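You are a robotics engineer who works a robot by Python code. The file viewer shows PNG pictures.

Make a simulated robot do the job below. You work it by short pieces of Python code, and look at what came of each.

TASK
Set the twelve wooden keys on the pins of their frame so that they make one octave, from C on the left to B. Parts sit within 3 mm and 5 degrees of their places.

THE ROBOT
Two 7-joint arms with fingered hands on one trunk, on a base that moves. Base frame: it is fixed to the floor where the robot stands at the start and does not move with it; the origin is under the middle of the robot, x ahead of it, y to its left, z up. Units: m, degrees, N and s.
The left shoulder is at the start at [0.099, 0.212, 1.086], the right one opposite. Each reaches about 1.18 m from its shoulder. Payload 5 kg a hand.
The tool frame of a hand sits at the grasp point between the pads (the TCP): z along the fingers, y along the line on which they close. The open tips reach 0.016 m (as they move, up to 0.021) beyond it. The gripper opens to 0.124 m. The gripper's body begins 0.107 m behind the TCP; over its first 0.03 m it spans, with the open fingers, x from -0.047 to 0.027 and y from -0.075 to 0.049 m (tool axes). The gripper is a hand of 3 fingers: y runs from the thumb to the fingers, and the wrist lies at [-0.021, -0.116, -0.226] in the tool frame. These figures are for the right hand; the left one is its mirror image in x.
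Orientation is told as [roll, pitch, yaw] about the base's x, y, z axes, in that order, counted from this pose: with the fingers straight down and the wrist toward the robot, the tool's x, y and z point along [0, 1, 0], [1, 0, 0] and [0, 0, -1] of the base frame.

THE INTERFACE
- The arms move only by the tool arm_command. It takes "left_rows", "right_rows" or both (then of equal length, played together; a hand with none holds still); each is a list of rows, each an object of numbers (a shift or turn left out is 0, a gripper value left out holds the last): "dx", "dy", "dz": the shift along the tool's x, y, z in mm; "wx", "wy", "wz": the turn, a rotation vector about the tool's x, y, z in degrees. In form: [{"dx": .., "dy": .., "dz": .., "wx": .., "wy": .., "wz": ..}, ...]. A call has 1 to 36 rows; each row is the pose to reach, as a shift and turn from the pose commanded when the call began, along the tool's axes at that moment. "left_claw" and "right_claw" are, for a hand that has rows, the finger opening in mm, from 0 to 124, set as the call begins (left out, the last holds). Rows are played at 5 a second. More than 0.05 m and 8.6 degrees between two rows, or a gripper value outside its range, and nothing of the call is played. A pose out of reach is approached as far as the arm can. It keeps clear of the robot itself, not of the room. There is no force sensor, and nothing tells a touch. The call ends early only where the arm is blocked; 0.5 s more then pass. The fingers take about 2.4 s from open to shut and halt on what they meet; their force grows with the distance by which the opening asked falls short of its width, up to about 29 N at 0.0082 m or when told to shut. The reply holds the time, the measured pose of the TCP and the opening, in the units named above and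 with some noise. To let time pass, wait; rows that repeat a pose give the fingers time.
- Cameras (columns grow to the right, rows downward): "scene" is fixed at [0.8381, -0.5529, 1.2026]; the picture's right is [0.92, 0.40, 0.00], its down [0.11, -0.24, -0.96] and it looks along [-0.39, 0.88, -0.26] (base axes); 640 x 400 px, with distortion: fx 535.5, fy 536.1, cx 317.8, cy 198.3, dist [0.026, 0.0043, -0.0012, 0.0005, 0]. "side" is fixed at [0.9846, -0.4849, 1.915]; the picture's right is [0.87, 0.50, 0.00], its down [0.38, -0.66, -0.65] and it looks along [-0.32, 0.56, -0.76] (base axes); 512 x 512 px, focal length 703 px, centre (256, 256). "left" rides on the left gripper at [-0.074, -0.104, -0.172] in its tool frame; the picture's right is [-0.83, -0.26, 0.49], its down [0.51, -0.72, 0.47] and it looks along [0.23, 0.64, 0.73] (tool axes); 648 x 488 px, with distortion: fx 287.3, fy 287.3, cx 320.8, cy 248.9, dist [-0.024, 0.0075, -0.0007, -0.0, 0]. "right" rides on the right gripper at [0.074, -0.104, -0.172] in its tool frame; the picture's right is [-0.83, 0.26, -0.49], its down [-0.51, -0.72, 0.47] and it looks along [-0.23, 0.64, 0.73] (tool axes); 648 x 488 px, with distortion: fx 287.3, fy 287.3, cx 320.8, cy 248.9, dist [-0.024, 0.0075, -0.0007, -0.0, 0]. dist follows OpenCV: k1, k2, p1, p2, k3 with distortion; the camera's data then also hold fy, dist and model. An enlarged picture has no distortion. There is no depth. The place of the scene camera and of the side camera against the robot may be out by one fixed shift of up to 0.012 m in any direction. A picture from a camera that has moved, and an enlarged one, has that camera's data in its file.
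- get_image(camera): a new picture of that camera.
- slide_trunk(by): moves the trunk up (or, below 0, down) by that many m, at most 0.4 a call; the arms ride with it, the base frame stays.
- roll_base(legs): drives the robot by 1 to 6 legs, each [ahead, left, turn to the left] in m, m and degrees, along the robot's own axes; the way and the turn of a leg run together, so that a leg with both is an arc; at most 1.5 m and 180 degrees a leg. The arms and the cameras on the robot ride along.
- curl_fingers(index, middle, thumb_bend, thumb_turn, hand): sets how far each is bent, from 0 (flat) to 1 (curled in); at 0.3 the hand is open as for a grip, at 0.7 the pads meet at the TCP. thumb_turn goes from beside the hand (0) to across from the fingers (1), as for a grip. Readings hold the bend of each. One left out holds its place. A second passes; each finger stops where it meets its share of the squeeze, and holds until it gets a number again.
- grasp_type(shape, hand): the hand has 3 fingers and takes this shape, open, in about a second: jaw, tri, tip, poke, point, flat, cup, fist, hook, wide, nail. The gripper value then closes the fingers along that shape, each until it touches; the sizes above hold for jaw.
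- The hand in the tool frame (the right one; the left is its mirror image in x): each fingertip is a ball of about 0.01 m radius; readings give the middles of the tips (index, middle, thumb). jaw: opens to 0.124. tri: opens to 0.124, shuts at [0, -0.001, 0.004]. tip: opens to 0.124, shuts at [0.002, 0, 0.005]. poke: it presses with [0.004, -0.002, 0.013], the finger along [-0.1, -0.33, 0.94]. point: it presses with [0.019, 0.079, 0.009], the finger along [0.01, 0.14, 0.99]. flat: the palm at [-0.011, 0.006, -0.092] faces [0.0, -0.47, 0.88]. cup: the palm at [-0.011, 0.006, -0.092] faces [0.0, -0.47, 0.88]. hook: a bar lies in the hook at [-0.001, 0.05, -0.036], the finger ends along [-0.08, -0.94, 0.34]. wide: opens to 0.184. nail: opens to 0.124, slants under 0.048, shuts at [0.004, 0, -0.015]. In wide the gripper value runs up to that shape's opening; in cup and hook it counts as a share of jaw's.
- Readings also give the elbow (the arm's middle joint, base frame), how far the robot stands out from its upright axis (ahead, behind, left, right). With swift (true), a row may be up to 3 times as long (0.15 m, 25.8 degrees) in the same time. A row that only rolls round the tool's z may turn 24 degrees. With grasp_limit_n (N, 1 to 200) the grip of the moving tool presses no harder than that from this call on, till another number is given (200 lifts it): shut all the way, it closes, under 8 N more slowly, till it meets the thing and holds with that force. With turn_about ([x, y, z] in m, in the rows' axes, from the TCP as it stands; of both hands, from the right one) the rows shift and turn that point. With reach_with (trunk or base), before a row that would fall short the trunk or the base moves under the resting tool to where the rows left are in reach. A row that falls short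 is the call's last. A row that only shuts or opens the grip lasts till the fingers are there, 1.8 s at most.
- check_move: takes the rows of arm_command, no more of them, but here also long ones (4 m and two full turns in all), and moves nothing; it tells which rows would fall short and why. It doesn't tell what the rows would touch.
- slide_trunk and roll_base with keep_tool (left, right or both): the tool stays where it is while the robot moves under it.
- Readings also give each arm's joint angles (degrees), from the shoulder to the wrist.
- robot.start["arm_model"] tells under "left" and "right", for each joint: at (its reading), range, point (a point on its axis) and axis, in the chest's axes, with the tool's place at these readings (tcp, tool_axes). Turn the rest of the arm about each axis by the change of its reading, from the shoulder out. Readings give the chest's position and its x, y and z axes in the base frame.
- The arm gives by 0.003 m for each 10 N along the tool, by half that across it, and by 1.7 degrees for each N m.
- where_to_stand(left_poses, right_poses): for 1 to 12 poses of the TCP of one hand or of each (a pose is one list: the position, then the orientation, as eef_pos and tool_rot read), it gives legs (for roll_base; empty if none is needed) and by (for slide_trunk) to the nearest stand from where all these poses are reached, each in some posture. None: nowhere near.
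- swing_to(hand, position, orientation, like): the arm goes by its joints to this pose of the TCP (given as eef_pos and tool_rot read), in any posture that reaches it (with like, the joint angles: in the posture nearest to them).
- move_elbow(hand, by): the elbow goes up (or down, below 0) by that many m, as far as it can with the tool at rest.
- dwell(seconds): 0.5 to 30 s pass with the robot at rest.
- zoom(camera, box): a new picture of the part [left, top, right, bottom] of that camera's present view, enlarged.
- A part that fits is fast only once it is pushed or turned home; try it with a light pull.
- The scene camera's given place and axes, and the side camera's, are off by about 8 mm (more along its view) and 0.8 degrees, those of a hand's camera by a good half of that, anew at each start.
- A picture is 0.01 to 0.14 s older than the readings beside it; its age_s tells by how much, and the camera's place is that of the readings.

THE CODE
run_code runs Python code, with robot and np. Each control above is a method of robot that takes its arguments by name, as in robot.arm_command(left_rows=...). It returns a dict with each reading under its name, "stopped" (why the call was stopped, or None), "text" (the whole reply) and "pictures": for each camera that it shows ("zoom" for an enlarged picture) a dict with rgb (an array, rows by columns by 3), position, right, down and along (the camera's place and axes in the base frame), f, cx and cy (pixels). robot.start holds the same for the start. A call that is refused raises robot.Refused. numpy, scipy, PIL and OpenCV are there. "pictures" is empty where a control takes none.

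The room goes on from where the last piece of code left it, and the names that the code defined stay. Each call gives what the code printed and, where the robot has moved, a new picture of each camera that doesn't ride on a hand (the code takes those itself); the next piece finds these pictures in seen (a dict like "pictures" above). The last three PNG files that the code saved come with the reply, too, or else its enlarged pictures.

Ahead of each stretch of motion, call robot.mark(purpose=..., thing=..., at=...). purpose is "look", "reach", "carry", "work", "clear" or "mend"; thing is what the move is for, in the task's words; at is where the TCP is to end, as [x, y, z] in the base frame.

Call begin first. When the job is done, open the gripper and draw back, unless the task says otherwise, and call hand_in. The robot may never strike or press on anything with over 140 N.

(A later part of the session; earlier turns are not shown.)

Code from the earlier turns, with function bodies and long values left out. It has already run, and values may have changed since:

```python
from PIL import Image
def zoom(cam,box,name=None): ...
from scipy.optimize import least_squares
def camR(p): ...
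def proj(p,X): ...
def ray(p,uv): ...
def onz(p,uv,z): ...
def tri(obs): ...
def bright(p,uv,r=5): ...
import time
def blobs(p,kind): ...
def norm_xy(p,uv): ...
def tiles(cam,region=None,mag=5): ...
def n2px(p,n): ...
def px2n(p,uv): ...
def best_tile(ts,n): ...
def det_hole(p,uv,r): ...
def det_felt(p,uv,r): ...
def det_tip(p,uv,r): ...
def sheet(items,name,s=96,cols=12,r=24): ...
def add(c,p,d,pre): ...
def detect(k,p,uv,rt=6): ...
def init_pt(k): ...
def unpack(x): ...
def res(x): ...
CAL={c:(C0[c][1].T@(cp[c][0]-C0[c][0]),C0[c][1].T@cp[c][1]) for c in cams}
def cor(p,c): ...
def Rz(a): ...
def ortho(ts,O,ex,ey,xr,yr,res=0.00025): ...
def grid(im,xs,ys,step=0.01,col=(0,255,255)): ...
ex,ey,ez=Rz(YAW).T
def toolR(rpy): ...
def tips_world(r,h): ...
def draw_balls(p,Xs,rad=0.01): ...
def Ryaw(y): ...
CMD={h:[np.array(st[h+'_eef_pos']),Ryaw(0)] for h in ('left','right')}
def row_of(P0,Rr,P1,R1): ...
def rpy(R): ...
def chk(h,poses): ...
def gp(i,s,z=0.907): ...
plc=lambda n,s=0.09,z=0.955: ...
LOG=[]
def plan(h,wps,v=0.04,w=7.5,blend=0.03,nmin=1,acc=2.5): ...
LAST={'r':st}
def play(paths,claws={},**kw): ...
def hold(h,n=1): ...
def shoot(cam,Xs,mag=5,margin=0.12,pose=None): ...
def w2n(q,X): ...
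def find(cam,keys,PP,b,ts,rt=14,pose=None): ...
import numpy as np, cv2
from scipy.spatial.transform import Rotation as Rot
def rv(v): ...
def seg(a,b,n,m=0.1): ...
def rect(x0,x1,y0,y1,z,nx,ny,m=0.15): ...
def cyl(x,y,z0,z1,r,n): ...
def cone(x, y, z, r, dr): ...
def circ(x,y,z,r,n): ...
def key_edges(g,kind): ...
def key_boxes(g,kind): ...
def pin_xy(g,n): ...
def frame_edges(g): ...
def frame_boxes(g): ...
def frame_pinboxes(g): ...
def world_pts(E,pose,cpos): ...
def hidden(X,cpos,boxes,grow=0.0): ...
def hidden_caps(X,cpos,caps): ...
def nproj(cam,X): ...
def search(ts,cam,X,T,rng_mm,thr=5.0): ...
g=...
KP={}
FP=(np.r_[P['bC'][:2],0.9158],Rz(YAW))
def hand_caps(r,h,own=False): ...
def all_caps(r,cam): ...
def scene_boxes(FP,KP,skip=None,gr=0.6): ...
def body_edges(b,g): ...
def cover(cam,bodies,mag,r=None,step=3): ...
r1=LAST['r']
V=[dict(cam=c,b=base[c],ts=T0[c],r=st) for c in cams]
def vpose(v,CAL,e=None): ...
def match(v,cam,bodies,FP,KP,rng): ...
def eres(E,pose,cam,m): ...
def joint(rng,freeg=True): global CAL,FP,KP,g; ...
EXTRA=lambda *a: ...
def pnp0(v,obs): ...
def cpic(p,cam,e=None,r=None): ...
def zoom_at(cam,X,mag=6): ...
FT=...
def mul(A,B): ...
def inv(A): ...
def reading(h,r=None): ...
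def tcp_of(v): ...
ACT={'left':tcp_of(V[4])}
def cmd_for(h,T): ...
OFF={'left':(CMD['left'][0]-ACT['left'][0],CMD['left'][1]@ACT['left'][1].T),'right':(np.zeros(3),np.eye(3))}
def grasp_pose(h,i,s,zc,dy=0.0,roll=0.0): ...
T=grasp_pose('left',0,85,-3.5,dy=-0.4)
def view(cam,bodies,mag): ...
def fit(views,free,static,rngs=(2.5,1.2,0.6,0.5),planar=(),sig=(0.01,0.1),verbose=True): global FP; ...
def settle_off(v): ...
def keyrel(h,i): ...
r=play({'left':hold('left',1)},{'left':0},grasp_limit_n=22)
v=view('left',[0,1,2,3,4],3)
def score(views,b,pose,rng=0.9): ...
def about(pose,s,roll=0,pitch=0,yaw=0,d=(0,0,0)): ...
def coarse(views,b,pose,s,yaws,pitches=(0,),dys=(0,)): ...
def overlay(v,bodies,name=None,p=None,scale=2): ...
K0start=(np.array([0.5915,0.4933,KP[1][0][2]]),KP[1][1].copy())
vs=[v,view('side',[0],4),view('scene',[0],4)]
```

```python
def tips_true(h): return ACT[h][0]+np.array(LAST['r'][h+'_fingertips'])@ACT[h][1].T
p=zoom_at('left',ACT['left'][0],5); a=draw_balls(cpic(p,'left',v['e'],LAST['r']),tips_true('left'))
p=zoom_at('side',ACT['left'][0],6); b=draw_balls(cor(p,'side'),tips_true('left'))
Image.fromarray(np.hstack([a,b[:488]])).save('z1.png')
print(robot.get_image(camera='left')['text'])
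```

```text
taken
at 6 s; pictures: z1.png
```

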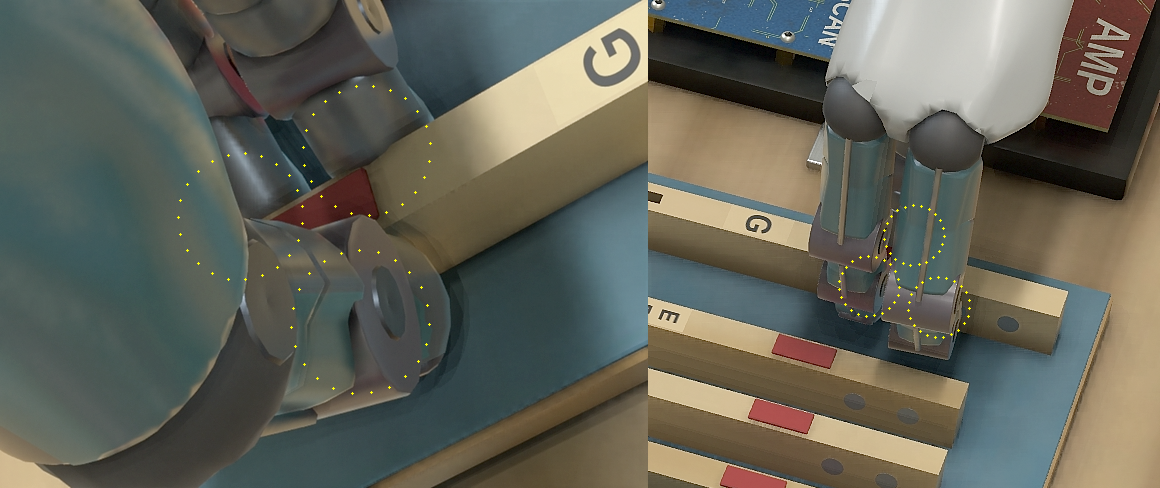

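```python
GR={'left':mul(inv(ACT['left']),KP[0])}
def predict(h):
    ACT[h]=(CMD[h][0]-OFF[h][0],OFF[h][1].T@CMD[h][1]); return ACT[h]
def seat(n):
    (bx,by),(fx,fy)=pin_xy(g,n); return mul(FP,(np.array([bx,by,g['H']])*1e-3,np.eye(3)))
def relseat(i,n):
    D=mul(inv(seat(n)),KP[i]); (bx,by),(fx,fy)=pin_xy(g,n); H=g['H']
    hb=D[0]*1e3+D[1]@[0,0,-H]+[0,0,H]; fb=D[0]*1e3+D[1]@[fx-bx,fy-by,-H]-[fx-bx,fy-by,-H]
    e=Rot.from_matrix(D[1]).as_euler('xyz',degrees=True)
    print('key',i,'vs seat',n,': hole top',(D[0]*1e3).round(2),'hole bottom',hb.round(2),'front mortise',fb.round(2),'rpy',e.round(2)); return hb,fb,e
Tp=mul(seat('G'),inv(GR['left']))
robot.mark(purpose='carry',thing='G key',at=[float(x) for x in Tp[0]])
r=play({'left':plan('left',[(CMD['left'][0]+[0,0,0.03],CMD['left'][1])],v=0.02)})
print(r['left_fingertips'],r['left_bend'])
KP[0]=mul(predict('left'),GR['left'])
def init_e(v):
    h=v['cam']; p,R=reading(h,v['r']); v['e']=E_LAST[h].copy()
E_LAST={'left':v['e'].copy(),'right':np.zeros(6)}
v=view('left',[0,1,2,3,4],3); init_e(v); fit([v],[],['F',1,2,3,4],rngs=(2,1),verbose=False); settle_off(v)
vs=[v,view('side',[0],4),view('scene',[0],4)]
coarse(vs,0,mul(ACT['left'],GR['left']),88,np.arange(-2,2.1,0.7),np.arange(-5,2,0.7))
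fit(vs,[0],['F',1,2,3,4],rngs=(1.5,1,0.6,0.5)); settle_off(v); keyrel('left',0)
print(KP[0][0],Rot.from_matrix(KP[0][1]).as_euler('xyz',degrees=True))
```

```text
left t 7.0 rows 4 pos [0.6761, 0.5038, 0.9412] err mm [ 0.6 -1.4 -0.4] deg [ 0.24 -0.17 -0.16] w 0.0068
[[-0.0067, 0.0133, 0.005], [0.0164, 0.014, 0.005], [0.0001, -0.0136, 0.0027]] [0.68, 0.68, 0.68, 1.0]
coarse [(197.9, 1.5, -0.8, 0.0), (182.0, 0.8, -0.8, 0.0), (160.4, 1.5, -0.1, 0.0)]
le/0:136,0.12 le/F:299,0.13 le/1:153,0.09 le/2:107,0.14 le/3:155,0.22 le/4:156,0.17 si/0:148,0.06 sc/0:163,0.18
left e mm [ 0.1   1.85 -0.59] deg [0.09 0.03 0.12]
 body 0 moved mm [0.88 0.57 0.41] deg [-0.13  0.03 -0.25] sd [0.07 0.02 0.02]
tips in key frame (index, middle, thumb) mm [[78.9, -10.7, -4.6], [102.0, -12.0, -4.8], [86.4, 16.1, -3.3]]
[0.5921 0.4876 0.9392] [ 2.267  -0.9408 10.3658]
at 7 s; pictures: scene, side, 164_zoom.png, 166_zoom.png, 167_zoom.png
```

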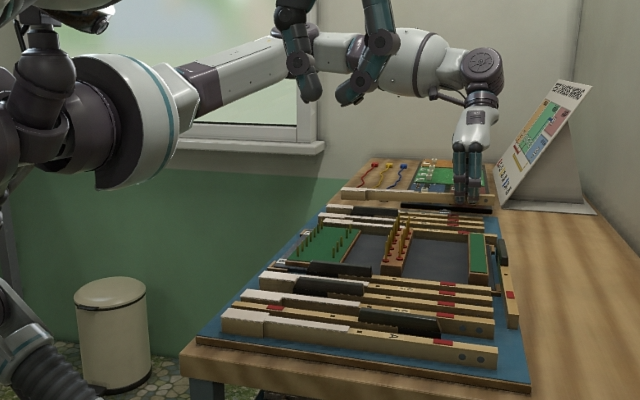

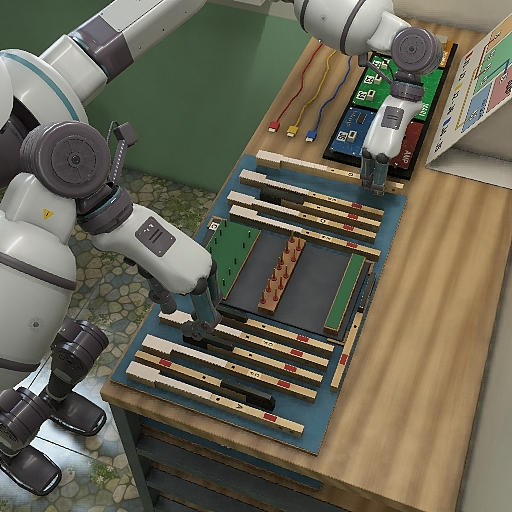

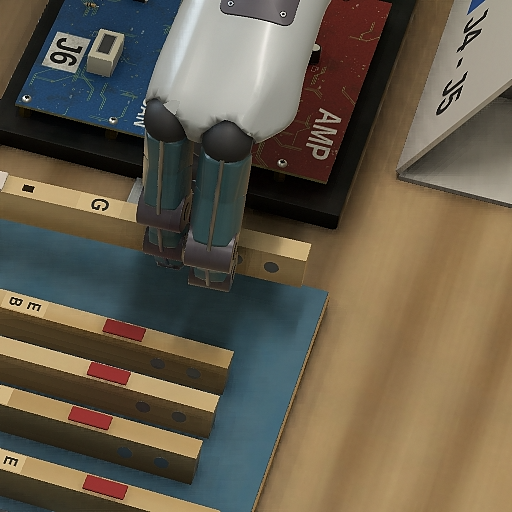

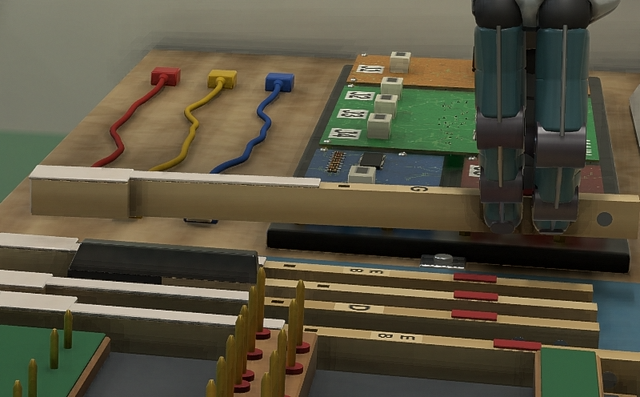

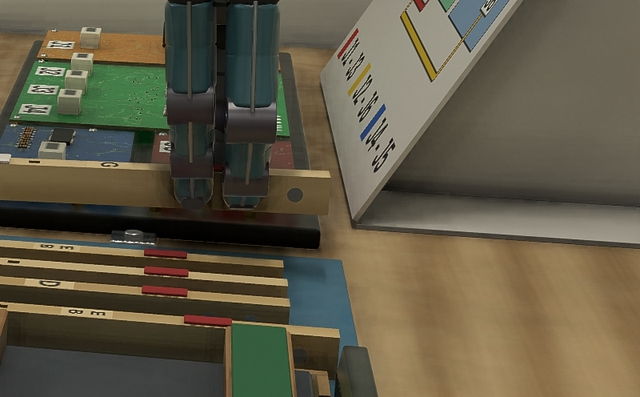

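```python
GR['left']=mul(inv(ACT['left']),KP[0]); E_LAST['left']=v['e'].copy()
def keytarget(n,h0,tilt=0.0,d=(0,0)):
    """key with the bottom of its hole h0 mm over the washer, front down by tilt; pin axis through the hole's middle"""
    H=g['H']; R=Rot.from_euler('y',-tilt,degrees=True).as_matrix()
    eng=float(np.clip(26-h0,0,H)); piv=np.array([0,0,-H+eng/2+1.5*(eng>0)])
    p=np.array([d[0],d[1],h0-H])-R@np.array([0,0,-H]); p[0]=d[0]-(R@piv)[0]
    return mul(seat(n),(p*1e-3,R))
def cmd_key(h,K): return cmd_for(h,mul(K,inv(GR[h])))
def up(T,dz): return (T[0]+[0,0,dz],T[1])
def look_held(h,i,n,s,statics,wide=False,fixed=('side','scene'),mag=3):
    KP[i]=mul(predict(h),GR[h])
    v=view(h,[i,'F'],mag); v['e']=E_LAST[h].copy()
    fit([v],[],statics,rngs=(2.5,1.2,0.8),verbose=False); settle_off(v); KP[i]=mul(ACT[h],GR[h])
    vs=[v]+[view(c,[i],4) for c in fixed]
    if wide: coarse(vs,i,KP[i],s,np.arange(-2.1,2.2,0.7),np.arange(-2.8,2.2,0.7))
    fit(vs,[i],statics,rngs=(1.5,1,0.6,0.5)); settle_off(v); keyrel(h,i)
    GR[h]=mul(inv(ACT[h]),KP[i]); E_LAST[h]=v['e'].copy(); relseat(i,n); return vs
Th=cmd_key('left',keytarget('G',34)); c0=CMD['left']
zt=Th[0][2]+0.012
r=play({'left':plan('left',[(np.r_[c0[0][:2],zt],c0[1]),up(Th,0.012),Th],blend=[0.035,0.012])})
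vs=look_held('left',0,'G',88,['F',4,3])
overlay(vs[0],[0,'F'],'z1.png')
Image.fromarray(zoom_at('scene',seat('G')[0]-0.02*ex,4)['rgb']).save('z2.png')
```

```text
left t 9.6 rows 11 pos [0.7026, 0.2195, 0.972] err mm [ 1.   0.6 -0. ] deg [-0.03  0.21  0.13] w 0.0068
le/0:146,0.10 le/F:309,0.23 le/4:24,0.09 si/0:123,0.05 sc/0:175,0.21
left e mm [ 0.56  1.06 -0.86] deg [-0.09  0.2  -0.01]
 body 0 moved mm [ 0.22  0.17 -1.02] deg [ 0.59 -0.39  0.36] sd [0.03 0.02 0.02]
tips in key frame (index, middle, thumb) mm [[78.6, -11.5, -4.3], [101.7, -12.9, -4.7], [86.3, 15.2, -3.2]]
key 0 vs seat G : hole top [ 1.28  1.05 34.04] hole bottom [ 1.25  1.07 34.04] front mortise [ 1.27 -0.15 34.25] rpy [0.07 0.09 0.53]
at 10 s; pictures: scene, side, z1.png, z2.png
```

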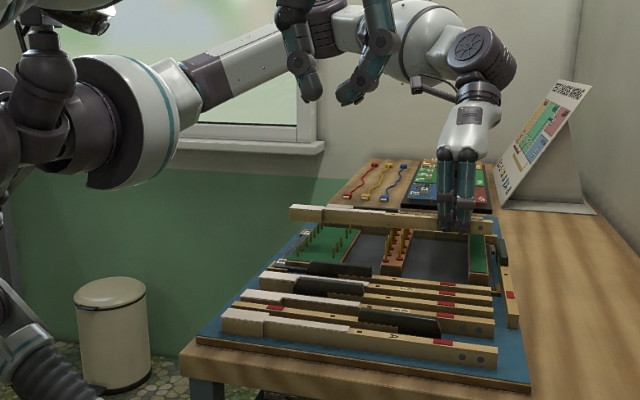

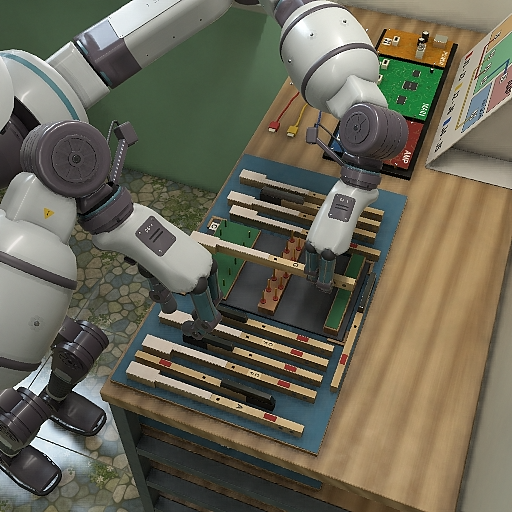

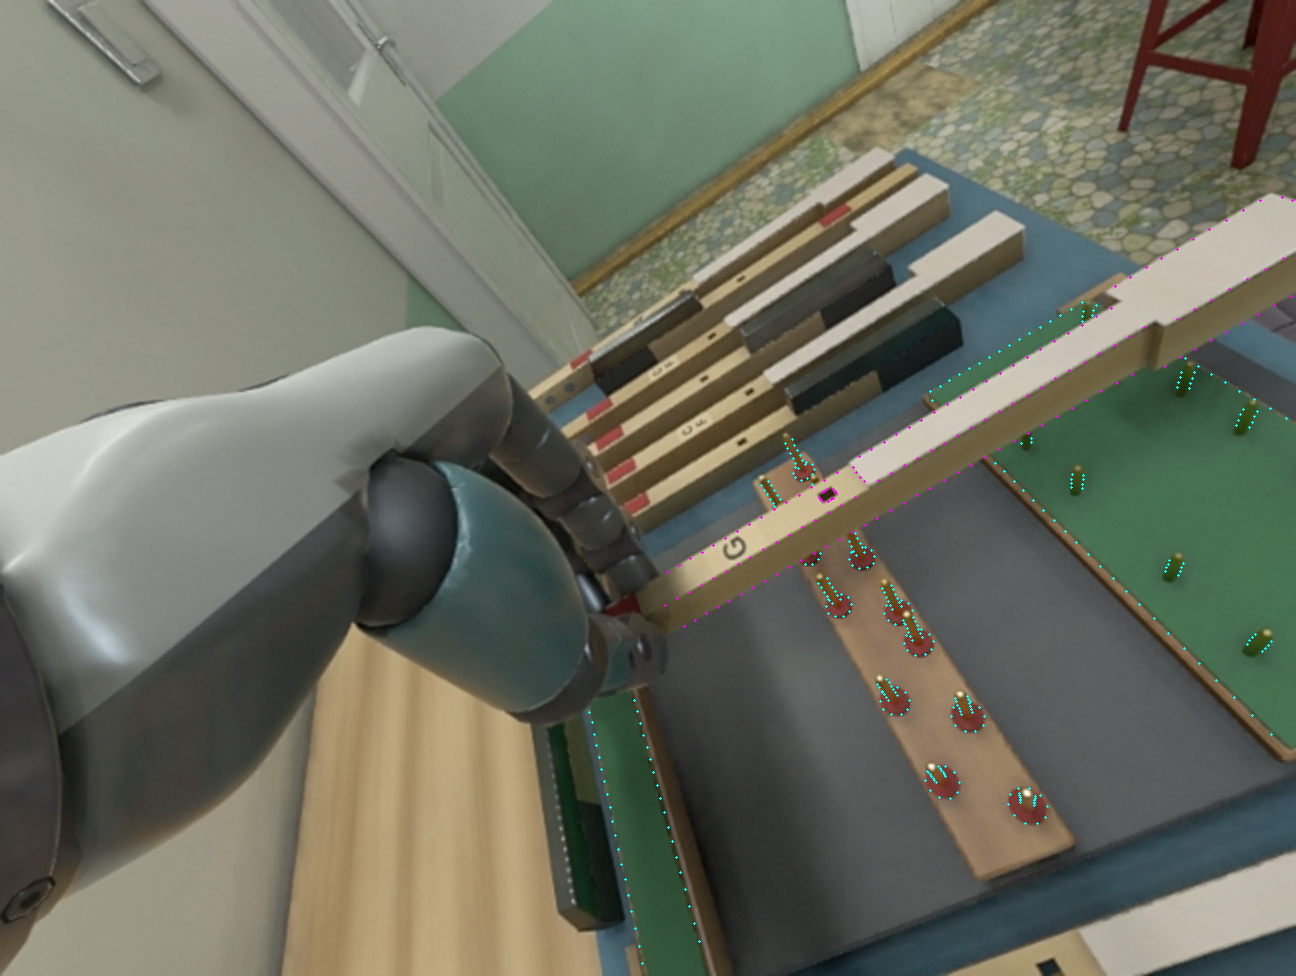

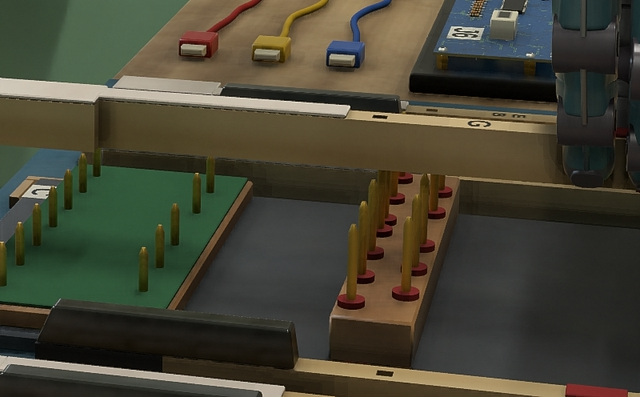

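```python
r=play({'left':plan('left',[cmd_key('left',keytarget('G',29.5))],nmin=2)})
vs=look_held('left',0,'G',88,['F',4,3])
```

```text
left t 10.4 rows 2 pos [0.7009, 0.2156, 0.9687] err mm [ 0.3 -1.3  1.1] deg [0.03 0.21 0.26] w 0.0068
le/0:131,0.10 le/F:308,0.31 le/4:13,0.11 si/0:107,0.07 sc/0:153,0.16
left e mm [-0.5   1.78  0.33] deg [-0.2  -0.08  0.01]
 body 0 moved mm [-0.54 -0.49 -1.91] deg [-0.11  0.36 -0.21] sd [0.15 0.03 0.02]
tips in key frame (index, middle, thumb) mm [[79.4, -10.9, -2.4], [102.5, -12.2, -2.7], [87.0, 15.9, -1.3]]
key 0 vs seat G : hole top [-2.67 -1.42 29.82] hole bottom [-2.65 -1.48 29.82] front mortise [-2.65 -1.34 29.68] rpy [-0.19 -0.06 -0.06]
at 10 s; pictures: scene, side, 196_zoom.png, 198_zoom.png, 199_zoom.png
```

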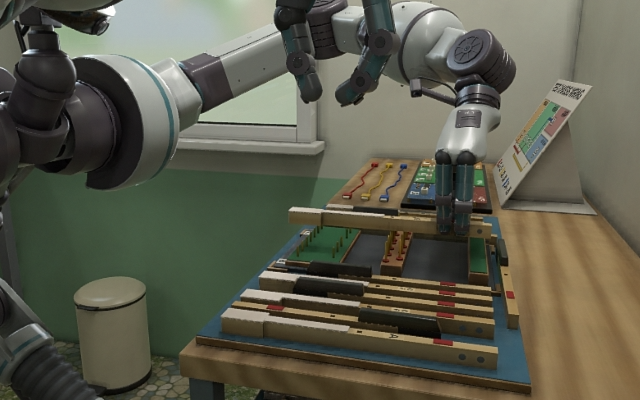

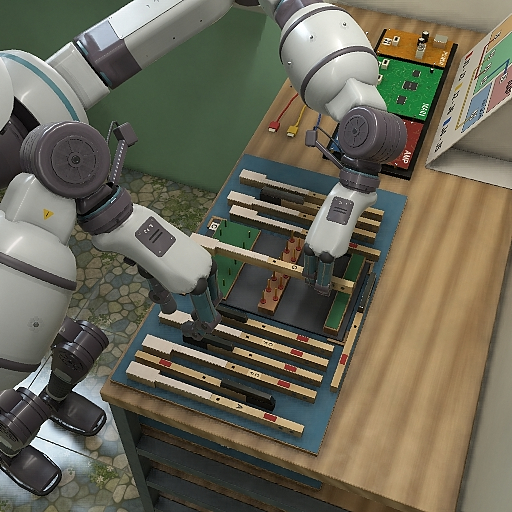

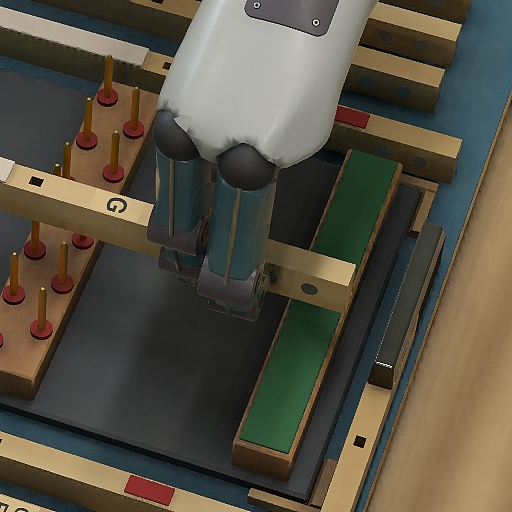

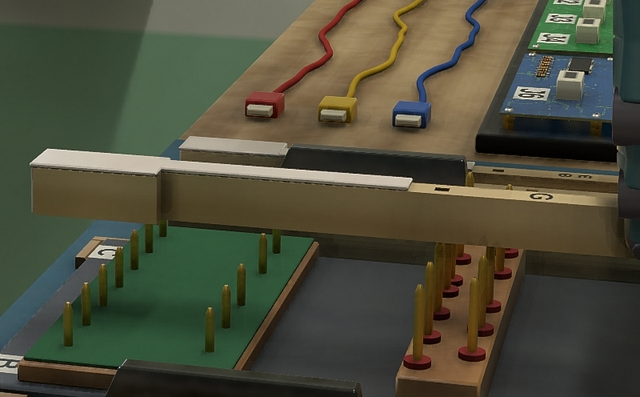

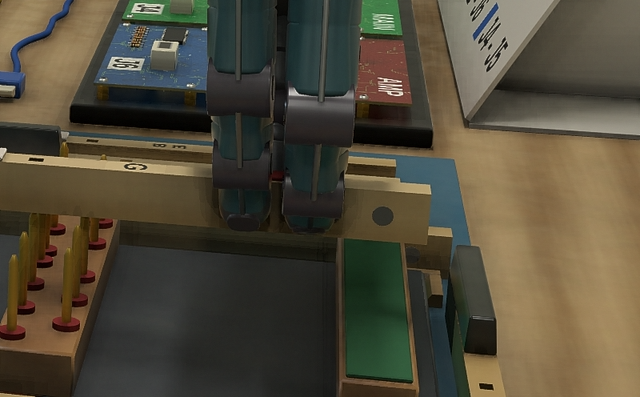

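```python
print([ (t['position'].round(4).tolist(),t['age_s']) for t in vs[0]['ts']], vs[0]['b']['position'])
old=vs
vs=look_held('left',0,'G',88,['F',4,3])
print([ (t['position'].round(4).tolist(),t['age_s']) for t in vs[0]['ts']][:3], vs[0]['b']['position'])
def tile_near(v,X):
    cam=vpose(v,CAL,v['e'] if v['cam'] in('left','right') else None); return best_tile(v['ts'],nproj(cam,X[None])[0][0])[1]
for j in range(3): overlay(vs[j],[0,'F'],'z%d.png'%(j+1),tile_near(vs[j],KP[0][0]))
```

```text
[([0.6183, 0.3156, 1.1358], 0.099), ([0.6183, 0.3156, 1.1358], 0.099), ([0.6183, 0.3156, 1.1358], 0.099), ([0.6183, 0.3156, 1.1358], 0.099), ([0.6183, 0.3156, 1.1358], 0.099), ([0.6183, 0.3156, 1.1358], 0.099)] [0.6183 0.3156 1.1358]
le/0:136,0.10 le/F:308,0.26 le/4:13,0.10 si/0:107,0.08 sc/0:155,0.18
left e mm [-0.44  1.7   0.08] deg [-0.16  0.02 -0.  ]
 body 0 moved mm [0.67 0.13 0.15] deg [ 0.02 -0.02  0.02] sd [0.11 0.03 0.02]
tips in key frame (index, middle, thumb) mm [[78.7, -11.0, -2.7], [101.8, -12.4, -3.0], [86.3, 15.7, -1.5]]
key 0 vs seat G : hole top [-1.98 -1.41 29.83] hole bottom [-1.96 -1.47 29.83] front mortise [-1.96 -1.38 29.73] rpy [-0.18 -0.05 -0.04]
[([0.6183, 0.3156, 1.1358], 0.099), ([0.6183, 0.3156, 1.1358], 0.099), ([0.6183, 0.3156, 1.1358], 0.099)] [0.6183 0.3156 1.1358]
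at 10 s; pictures: z1.png, z2.png, z3.png
```

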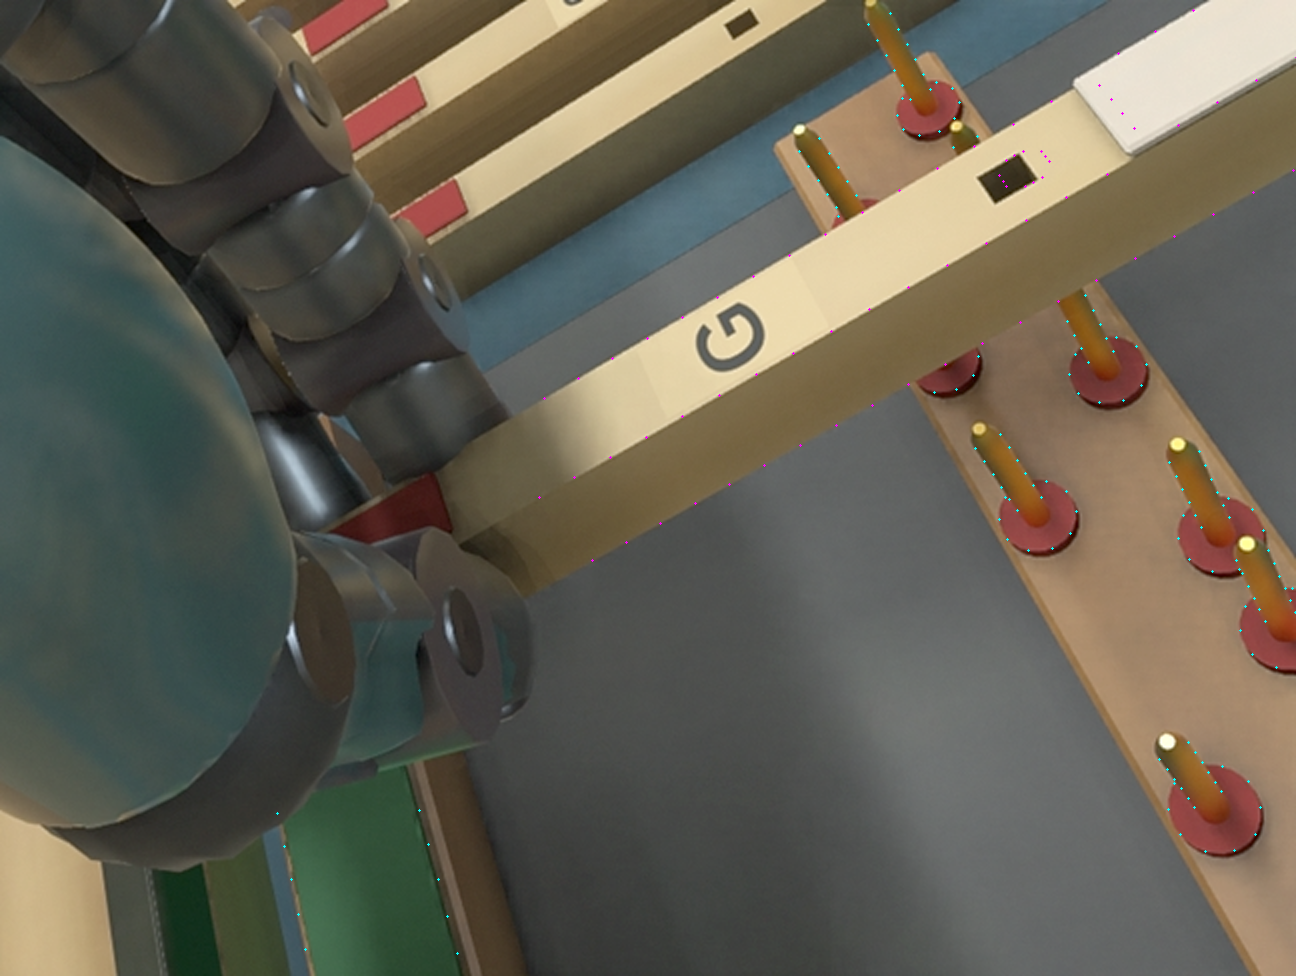

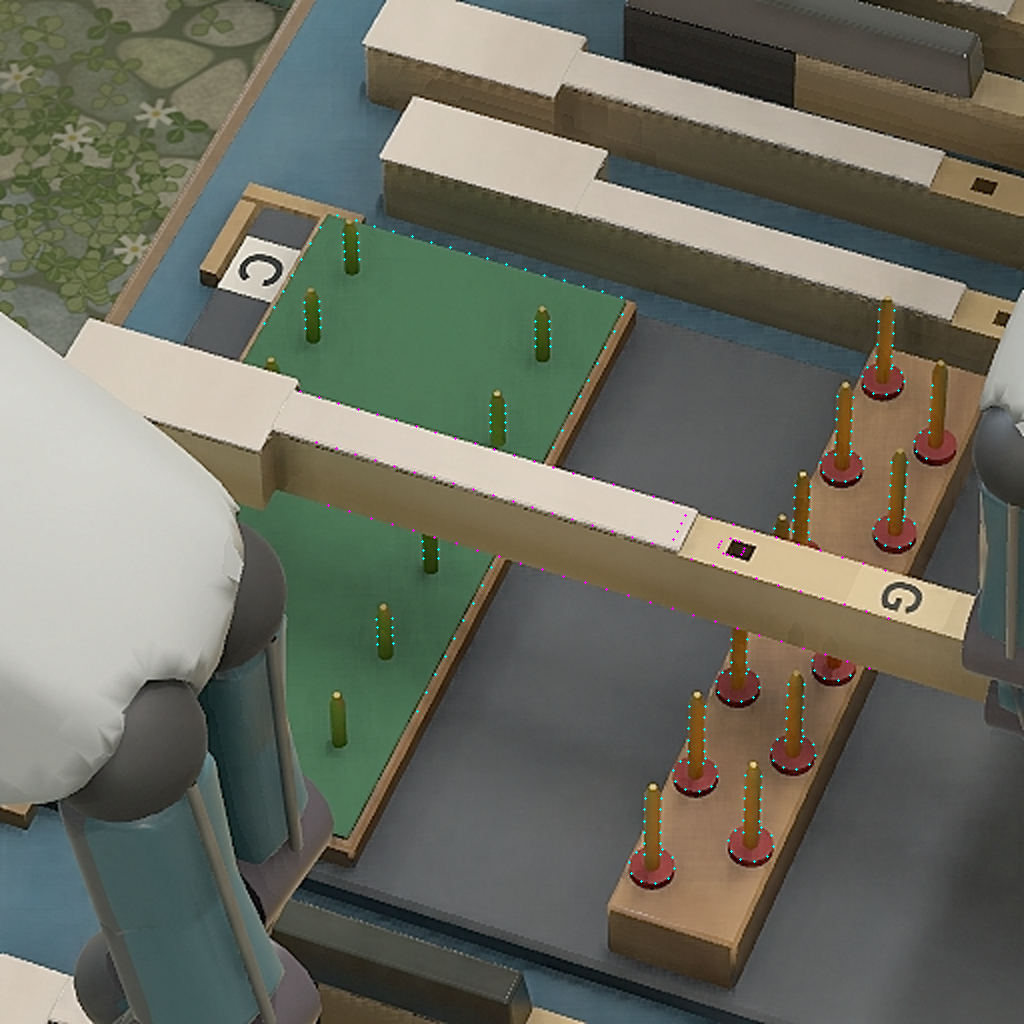

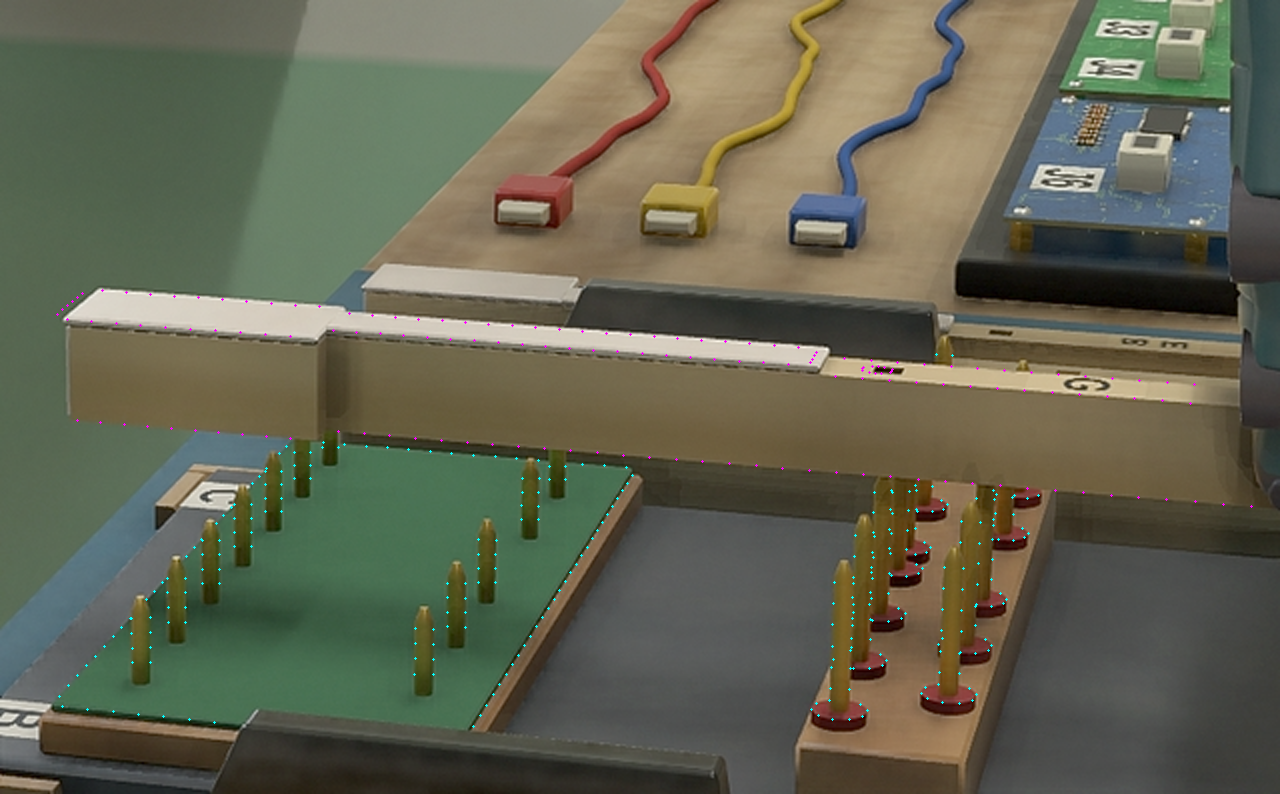

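```python
import itertools
def cam_score(v,e,XT,rng):
    cam=vpose(v,CAL,e); m=search(v['ts'],cam,XT[0],XT[1],rng,thr=7)
    if not len(m): return 0
    n,z=nproj(cam,XT[0][m[:,0].astype(int)]); d=((n-m[:,1:3])*m[:,3:5]).sum(1)*z*1e3
    return (np.minimum(m[:,6],25)/25*np.exp(-0.5*(d/(0.6*rng))**2)).sum()
def reg_hand(v,statics,span=1.5,verbose=False):
    cam=vpose(v,CAL,v['e']); caps=all_caps(v['r'],v['cam']); Xs=[];Ts=[]
    for b in statics:
        X,T=world_pts(body_edges(b,g),FP if b=='F' else KP[b],cam[0]); vis=~hidden(X,cam[0],scene_boxes(FP,KP,b,gr=2))&~hidden_caps(X,cam[0],caps); Xs.append(X[vis]);Ts.append(T[vis])
    X=np.vstack(Xs);T=np.vstack(Ts); k=max(1,len(X)//350); XT=(X[::k],T[::k]); e0=v['e'].copy()
    c=sorted([(cam_score(v,e0+np.r_[d,0,0,0]*1e-3*span,XT,1.2),d) for d in itertools.product((-1,0,1),repeat=3)],reverse=True)
    best=None
    for s_,d in c[:3]:
        v['e']=e0+np.r_[d,0,0,0]*1e-3*span; fit([v],[],statics,rngs=(1.3,1.0,0.8,0.6),verbose=False); sc=cam_score(v,v['e'],XT,0.4)
        if verbose: print(d,round(s_),round(sc),(v['e']*1e3).round(2))
        if best is None or sc>best[0]: best=(sc,v['e'].copy())
    v['e']=best[1]
def hole_obs(vs,i):
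    out=[]
    for v in vs:
        cam=vpose(v,CAL,v['e'] if v['cam'] in('left','right') else None); X=KP[i][0][None]
        if hidden_caps(X,cam[0],all_caps(v['r'],v['cam']))[0]: continue
        n,z=nproj(cam,X); m,p,uv=best_tile(v['ts'],n[0])
        if m<12: continue
        d=det_hole(p,uv,int(0.0095*p['f']/z[0]))
        if d is None: continue
        dr=cam[1]@np.r_[px2n(p,d),1]; t=((KP[i][0]-cam[0])@KP[i][1][:,2])/(dr@KP[i][1][:,2]); out.append((v['cam'],((cam[0]+t*dr-KP[i][0])@KP[i][1])[:2]*1e3))
    return out
def snap_hole(vs,i):
    o=[d for c,d in hole_obs(vs,i) if np.abs(d).max()<6]
    if o: KP[i]=mul(KP[i],(np.array([np.median([d[0] for d in o])*1e-3,0,0]),np.eye(3)))
def fit_key(vs,i,statics,s,wide=False):
    if wide: coarse(vs,i,KP[i],s,np.arange(-2.1,2.2,0.7),np.arange(-2.8,2.2,0.7),(-1.5,0,1.5))
    snap_hole(vs,i); fit(vs,[i],statics,rngs=(2.0,1.5,1.0),verbose=False); snap_hole(vs,i)
    fit(vs,[i],statics,rngs=(1.0,0.7,0.5,0.5)); print(' hole check',[(c,d.round(2).tolist()) for c,d in hole_obs(vs,i)])
def look_held(h,i,n,s,statics,wide=False,fixed=('side','scene'),mag=3,vs=None):
    if vs is None:
        p,R=reading(h); ACT[h]=(p+E_MEAN[h][:3],rv(E_MEAN[h][3:])@R); KP[i]=mul(ACT[h],GR[h])
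        vs=[view(h,[i,'F'],mag)]+[view(c,[i],4) for c in fixed]
    v=vs[0]; v['e']=E_MEAN[h].copy(); reg_hand(v,statics); settle_off(v); KP[i]=mul(ACT[h],GR[h])
    fit_key(vs,i,statics,s,wide); settle_off(v); keyrel(h,i)
    GR[h]=mul(inv(ACT[h]),KP[i]); print(' cmd-act mm',(OFF[h][0]*1e3).round(2),Rot.from_matrix(OFF[h][1]).as_rotvec(degrees=True).round(2)); relseat(i,n); return vs
E_MEAN={'left':np.r_[0.5,1.0,-0.3,0,0,0]*1e-3,'right':np.zeros(6)}
t=time.time(); vs=look_held('left',0,'G',88,['F',4,3],vs=vs); print(time.time()-t)
overlay(vs[0],[0,'F'],'z1.png',tile_near(vs[0],KP[0][0]));
```

```text
le/0:147,0.12 le/F:308,0.26 le/4:13,0.14 si/0:119,0.07 sc/0:173,0.18
left e mm [-0.44  1.69  0.1 ] deg [-0.15  0.03 -0.  ]
 body 0 moved mm [ 0.    0.01 -0.02] deg [-0.09 -0.01  0.02] sd [0.03 0.02 0.02]
 hole check [('left', [0.03, 0.02]), ('side', [-0.0, -0.04]), ('scene', [-0.02, 0.24])]
tips in key frame (index, middle, thumb) mm [[76.6, -11.0, -2.7], [99.6, -12.4, -3.0], [84.2, 15.7, -1.5]]
 cmd-act mm [ 0.19 -0.39 -1.18] [ 0.12 -0.24 -0.26]
key 0 vs seat G : hole top [ 0.18 -1.43 29.85] hole bottom [ 0.2  -1.48 29.85] front mortise [ 0.2  -1.41 29.75] rpy [-0.17 -0.05 -0.03]
2.802351951599121
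at 10 s; pictures: z1.png
```

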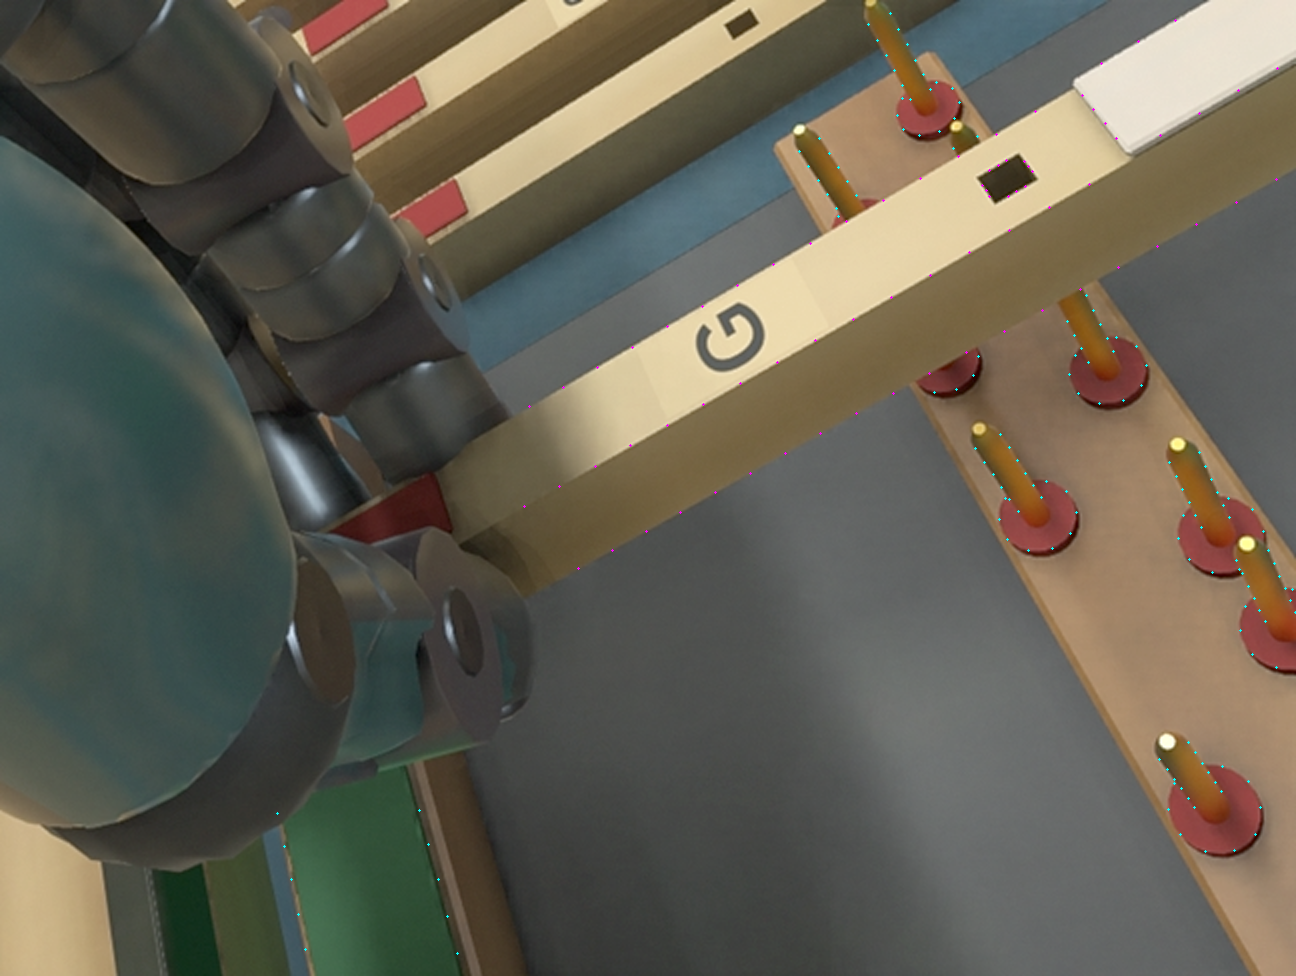

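```python
for vv in [x for x in V if x['cam']=='left']+[vs[0]]+[V[3]]:
    M=mul(inv(reading(vv['cam'],vv['r'])),(np.array(vv['b']['position']),camR(vv['b'])))
    print(vv['cam'],(M[0]*1e3).round(2),Rot.from_matrix(M[1]).as_rotvec(degrees=True).round(2),vv['r']['time_s'])
print(seen.keys(), {k:v for k,v in seen['scene'].items() if k!='rgb'})
for l in LOG:
    if l[0]=='left': print(((np.array(l[3])-l[1])*1e3).round(1))
```

```text
left [ -74.68 -102.37 -171.3 ] [ -31.78  -48.81 -144.37] 0.0
left [ -72.58 -103.18 -171.63] [ -31.75  -48.84 -144.27] 3.2
left [ -75.03 -102.97 -171.7 ] [ -31.88  -48.94 -144.06] 4.7
left [ -71.8  -103.07 -170.2 ] [ -31.75  -48.96 -144.2 ] 10.4
right [  74.6 -102.8 -173.5] [-31.72  48.7  144.21] 0.0
dict_keys(['scene', 'side']) {'position': array([ 0.8381, -0.5529,  1.2026]), 'right': array([0.9156, 0.4022, 0.    ]), 'down': array([ 0.1054, -0.24  , -0.965 ]), 'along': array([-0.3881,  0.8836, -0.2621]), 'f': 535.5, 'cx': 317.8, 'cy': 198.3, 'fy': 536.1, 'dist': array([ 0.026 ,  0.0043, -0.0012,  0.0005,  0.    ]), 'model': 'radial', 'age_s': 0.087}
[ 0.1  0.7 -1.6]
[ 0.7  0.4 -1.5]
[ 1.   0.4 -1.4]
[ 0.6 -1.4 -0.4]
[ 1.   0.6 -0. ]
[ 0.3 -1.3  1.1]
at 10 s; pictures: none, as the robot has not moved
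```

```python
MN={'left':(np.array([-0.074,-0.104,-0.172]),Rot.from_rotvec([-31.77,-48.85,-144.23],degrees=True).as_matrix()),
    'right':(np.array([0.074,-0.104,-0.172]),Rot.from_rotvec([-31.77,48.85,144.23],degrees=True).as_matrix())}
MT={h:mul(MN[h],CAL[h]) for h in MN}
def tcp_of(v): return mul(vpose(v,CAL,v['e']),inv(MT[v['cam']]))
def withpose(p,cam):
    q=dict(p); q['position']=cam[0]; q['right'],q['down'],q['along']=cam[1].T; return q
def draw_tips(p,Xs,rads=(0.0096,0.0096,0.0108)):
    im=(255*(p['rgb']/255.)**0.6).astype(np.uint8)
    for X,rad in zip(Xs,rads):
        d=X-p['position']; d/=np.linalg.norm(d); a=np.cross(d,[0.3,0.2,1]);a/=np.linalg.norm(a);b=np.cross(d,a)
        for u in proj(p,np.array([X+rad*(a*np.cos(t)+b*np.sin(t)) for t in np.linspace(0,6.283,24)])): cv2.circle(im,(int(round(u[0])),int(round(u[1]))),1,(255,255,0),-1)
    return im
ims=[draw_tips(withpose(FT[4][2],MT['right']),np.array(r1['right_fingertips'])),draw_tips(withpose(FT[5][2],MT['left']),np.array(r1['left_fingertips']))]
Image.fromarray(np.hstack(ims)).save('z1.png')
A=tcp_of(V[4]); Tl=A[0]+np.array(r1['left_fingertips'])@A[1].T; print(A[0])
a=draw_tips(cor(FT[1][2],'scene'),Tl)[100:330,180:480]; b=draw_tips(cor(FT[3][2],'side'),Tl)[150:380,100:400]
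Image.fromarray(cv2.resize(np.hstack([a,b]),None,fx=2,fy=2,interpolation=cv2.INTER_CUBIC)).save('z2.png')
for vv in [V[2],V[4],V[5],vs[0]]: print(tcp_of(vv)[0],rpy(tcp_of(vv)[1]).round(2))
for l in LOG:
    if l[0]=='left': print(l[1],rpy(l[2]).round(2))
print(tcp_of(V[3])[0],rpy(tcp_of(V[3])[1]))
```

```text
[0.6787 0.5098 0.9534]
[0.5512 0.4963 1.1535] [-0.04  0.03  0.  ]
[0.6787 0.5098 0.9534] [ -0.22  -0.08 -81.23]
[0.6767 0.5047 0.9099] [  0.19   0.2  -81.2 ]
[0.7027 0.2163 0.9671] [ -0.87  -2.42 -82.82]
[0.6772 0.5095 0.955 ] [  0.     0.   -81.16]
[0.6755 0.5052 0.9116] [  0.19   0.09 -81.04]
[0.6755 0.5052 0.9116] [  0.19   0.09 -81.04]
[0.6755 0.5052 0.9416] [  0.19   0.09 -81.04]
[0.7016 0.2189 0.972 ] [ -0.68  -2.2  -82.54]
[0.7006 0.2169 0.9676] [ -0.59  -2.26 -83.07]
[ 0.6335 -0.078   1.1724] [0.0348 0.095  0.0146]
at 10 s; pictures: z1.png, z2.png
```

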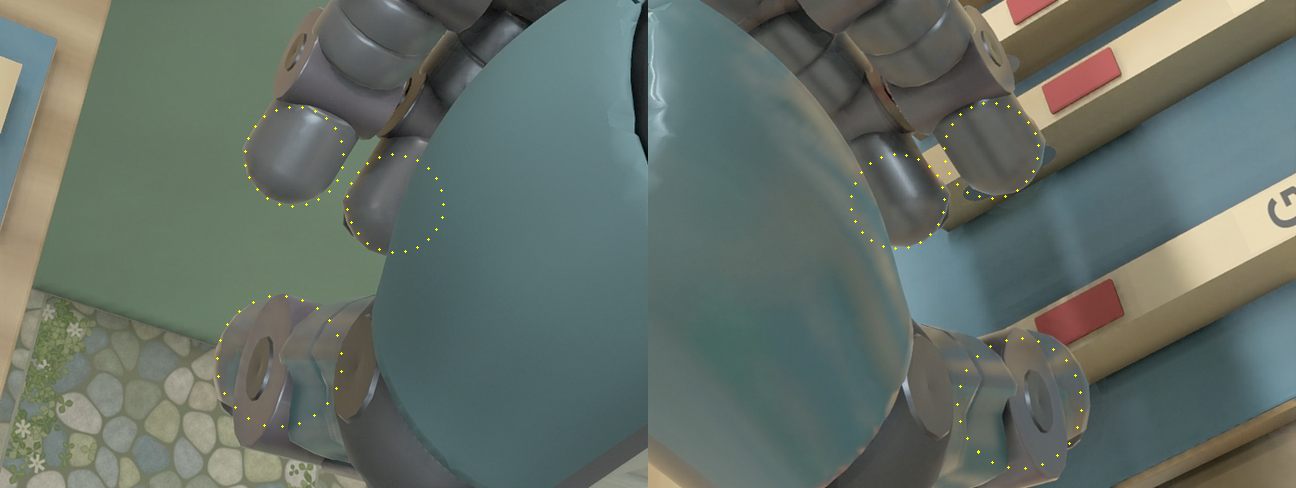

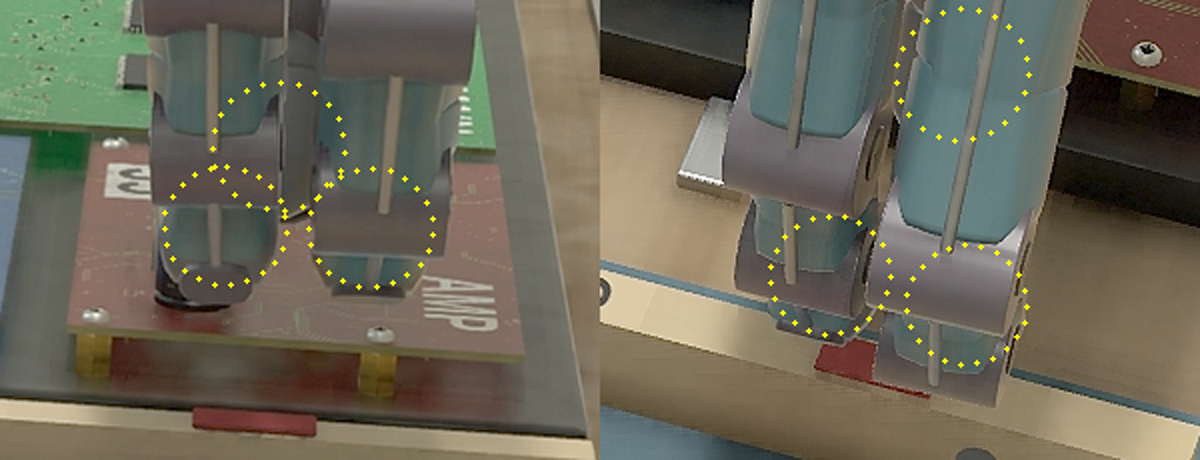

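```python
MT['left']=(MT['left'][0]+[0.0009,0,0],MT['left'][1])
def e_for(v,T):
    """view correction that puts the TCP at T"""
    h=v['cam']; p0,R0_=vpose(v,CAL,np.zeros(6)); p1,R1=mul(T,MT[h]); Q=R1@R0_.T; c=np.array(v['r'][h+'_eef_pos'])
    return np.r_[p1-c-Q@(p0-c),Rot.from_matrix(Q).as_rotvec()]
def look_held(h,i,n,s,statics,wide=False,fixed=('side','scene'),mag=3,vs=None):
    predict(h); KP[i]=mul(ACT[h],GR[h])
    if vs is None: vs=[view(h,[i,'F'],mag)]+[view(c,[i],4) for c in fixed]
    v=vs[0]; v['e']=e_for(v,ACT[h]); reg_hand(v,statics); settle_off(v); KP[i]=mul(ACT[h],GR[h])
    fit_key(vs,i,statics,s,wide); settle_off(v); keyrel(h,i)
    GR[h]=mul(inv(ACT[h]),KP[i]); print(' cmd-act mm',(OFF[h][0]*1e3).round(2),Rot.from_matrix(OFF[h][1]).as_rotvec(degrees=True).round(2)); relseat(i,n); return vs
settle_off(vs[0]); keyrel('left',0); GR['left']=mul(inv(ACT['left']),KP[0])
pl=[cmd_key('left',keytarget('G',h)) for h in (29,27.5,25,22,19,16)]
r=play({'left':pl})
vs=look_held('left',0,'G',88,['F',4,3])
Image.fromarray(zoom_at('scene',seat('G')[0]-0.02*ex,4)['rgb']).save('z2.png')
```

```text
tips in key frame (index, middle, thumb) mm [[77.7, -12.3, -4.3], [100.7, -13.7, -4.7], [85.3, 14.5, -3.2]]
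left t 12.0 rows 6 pos [0.7016, 0.219, 0.9545] err mm [1.4 0.7 0.8] deg [-0.12  0.14  0.33] w 0.0058
le/0:149,0.09 le/F:308,0.24 le/4:5,0.15 si/0:119,0.09 sc/0:177,0.18
left e mm [0.93 0.98 0.13] deg [-0.31  0.01 -0.01]
 body 0 moved mm [ 0.03  0.04 -0.03] deg [-0.08 -0.01  0.02] sd [0.03 0.02 0.02]
 hole check [('left', [0.02, 0.01]), ('side', [-0.06, 0.01]), ('scene', [-0.05, -0.01])]
tips in key frame (index, middle, thumb) mm [[77.6, -12.3, -4.2], [99.3, -13.5, -3.7], [85.7, 14.7, -3.6]]
 cmd-act mm [-1.46 -0.47  0.17] [ 0.37 -0.15 -0.26]
key 0 vs seat G : hole top [ 0.55  0.65 16.84] hole bottom [ 0.38  0.55 16.84] front mortise [ 0.4  -0.28 18.01] rpy [-0.3   0.5   0.36]
at 12 s; pictures: scene, side, z2.png
```

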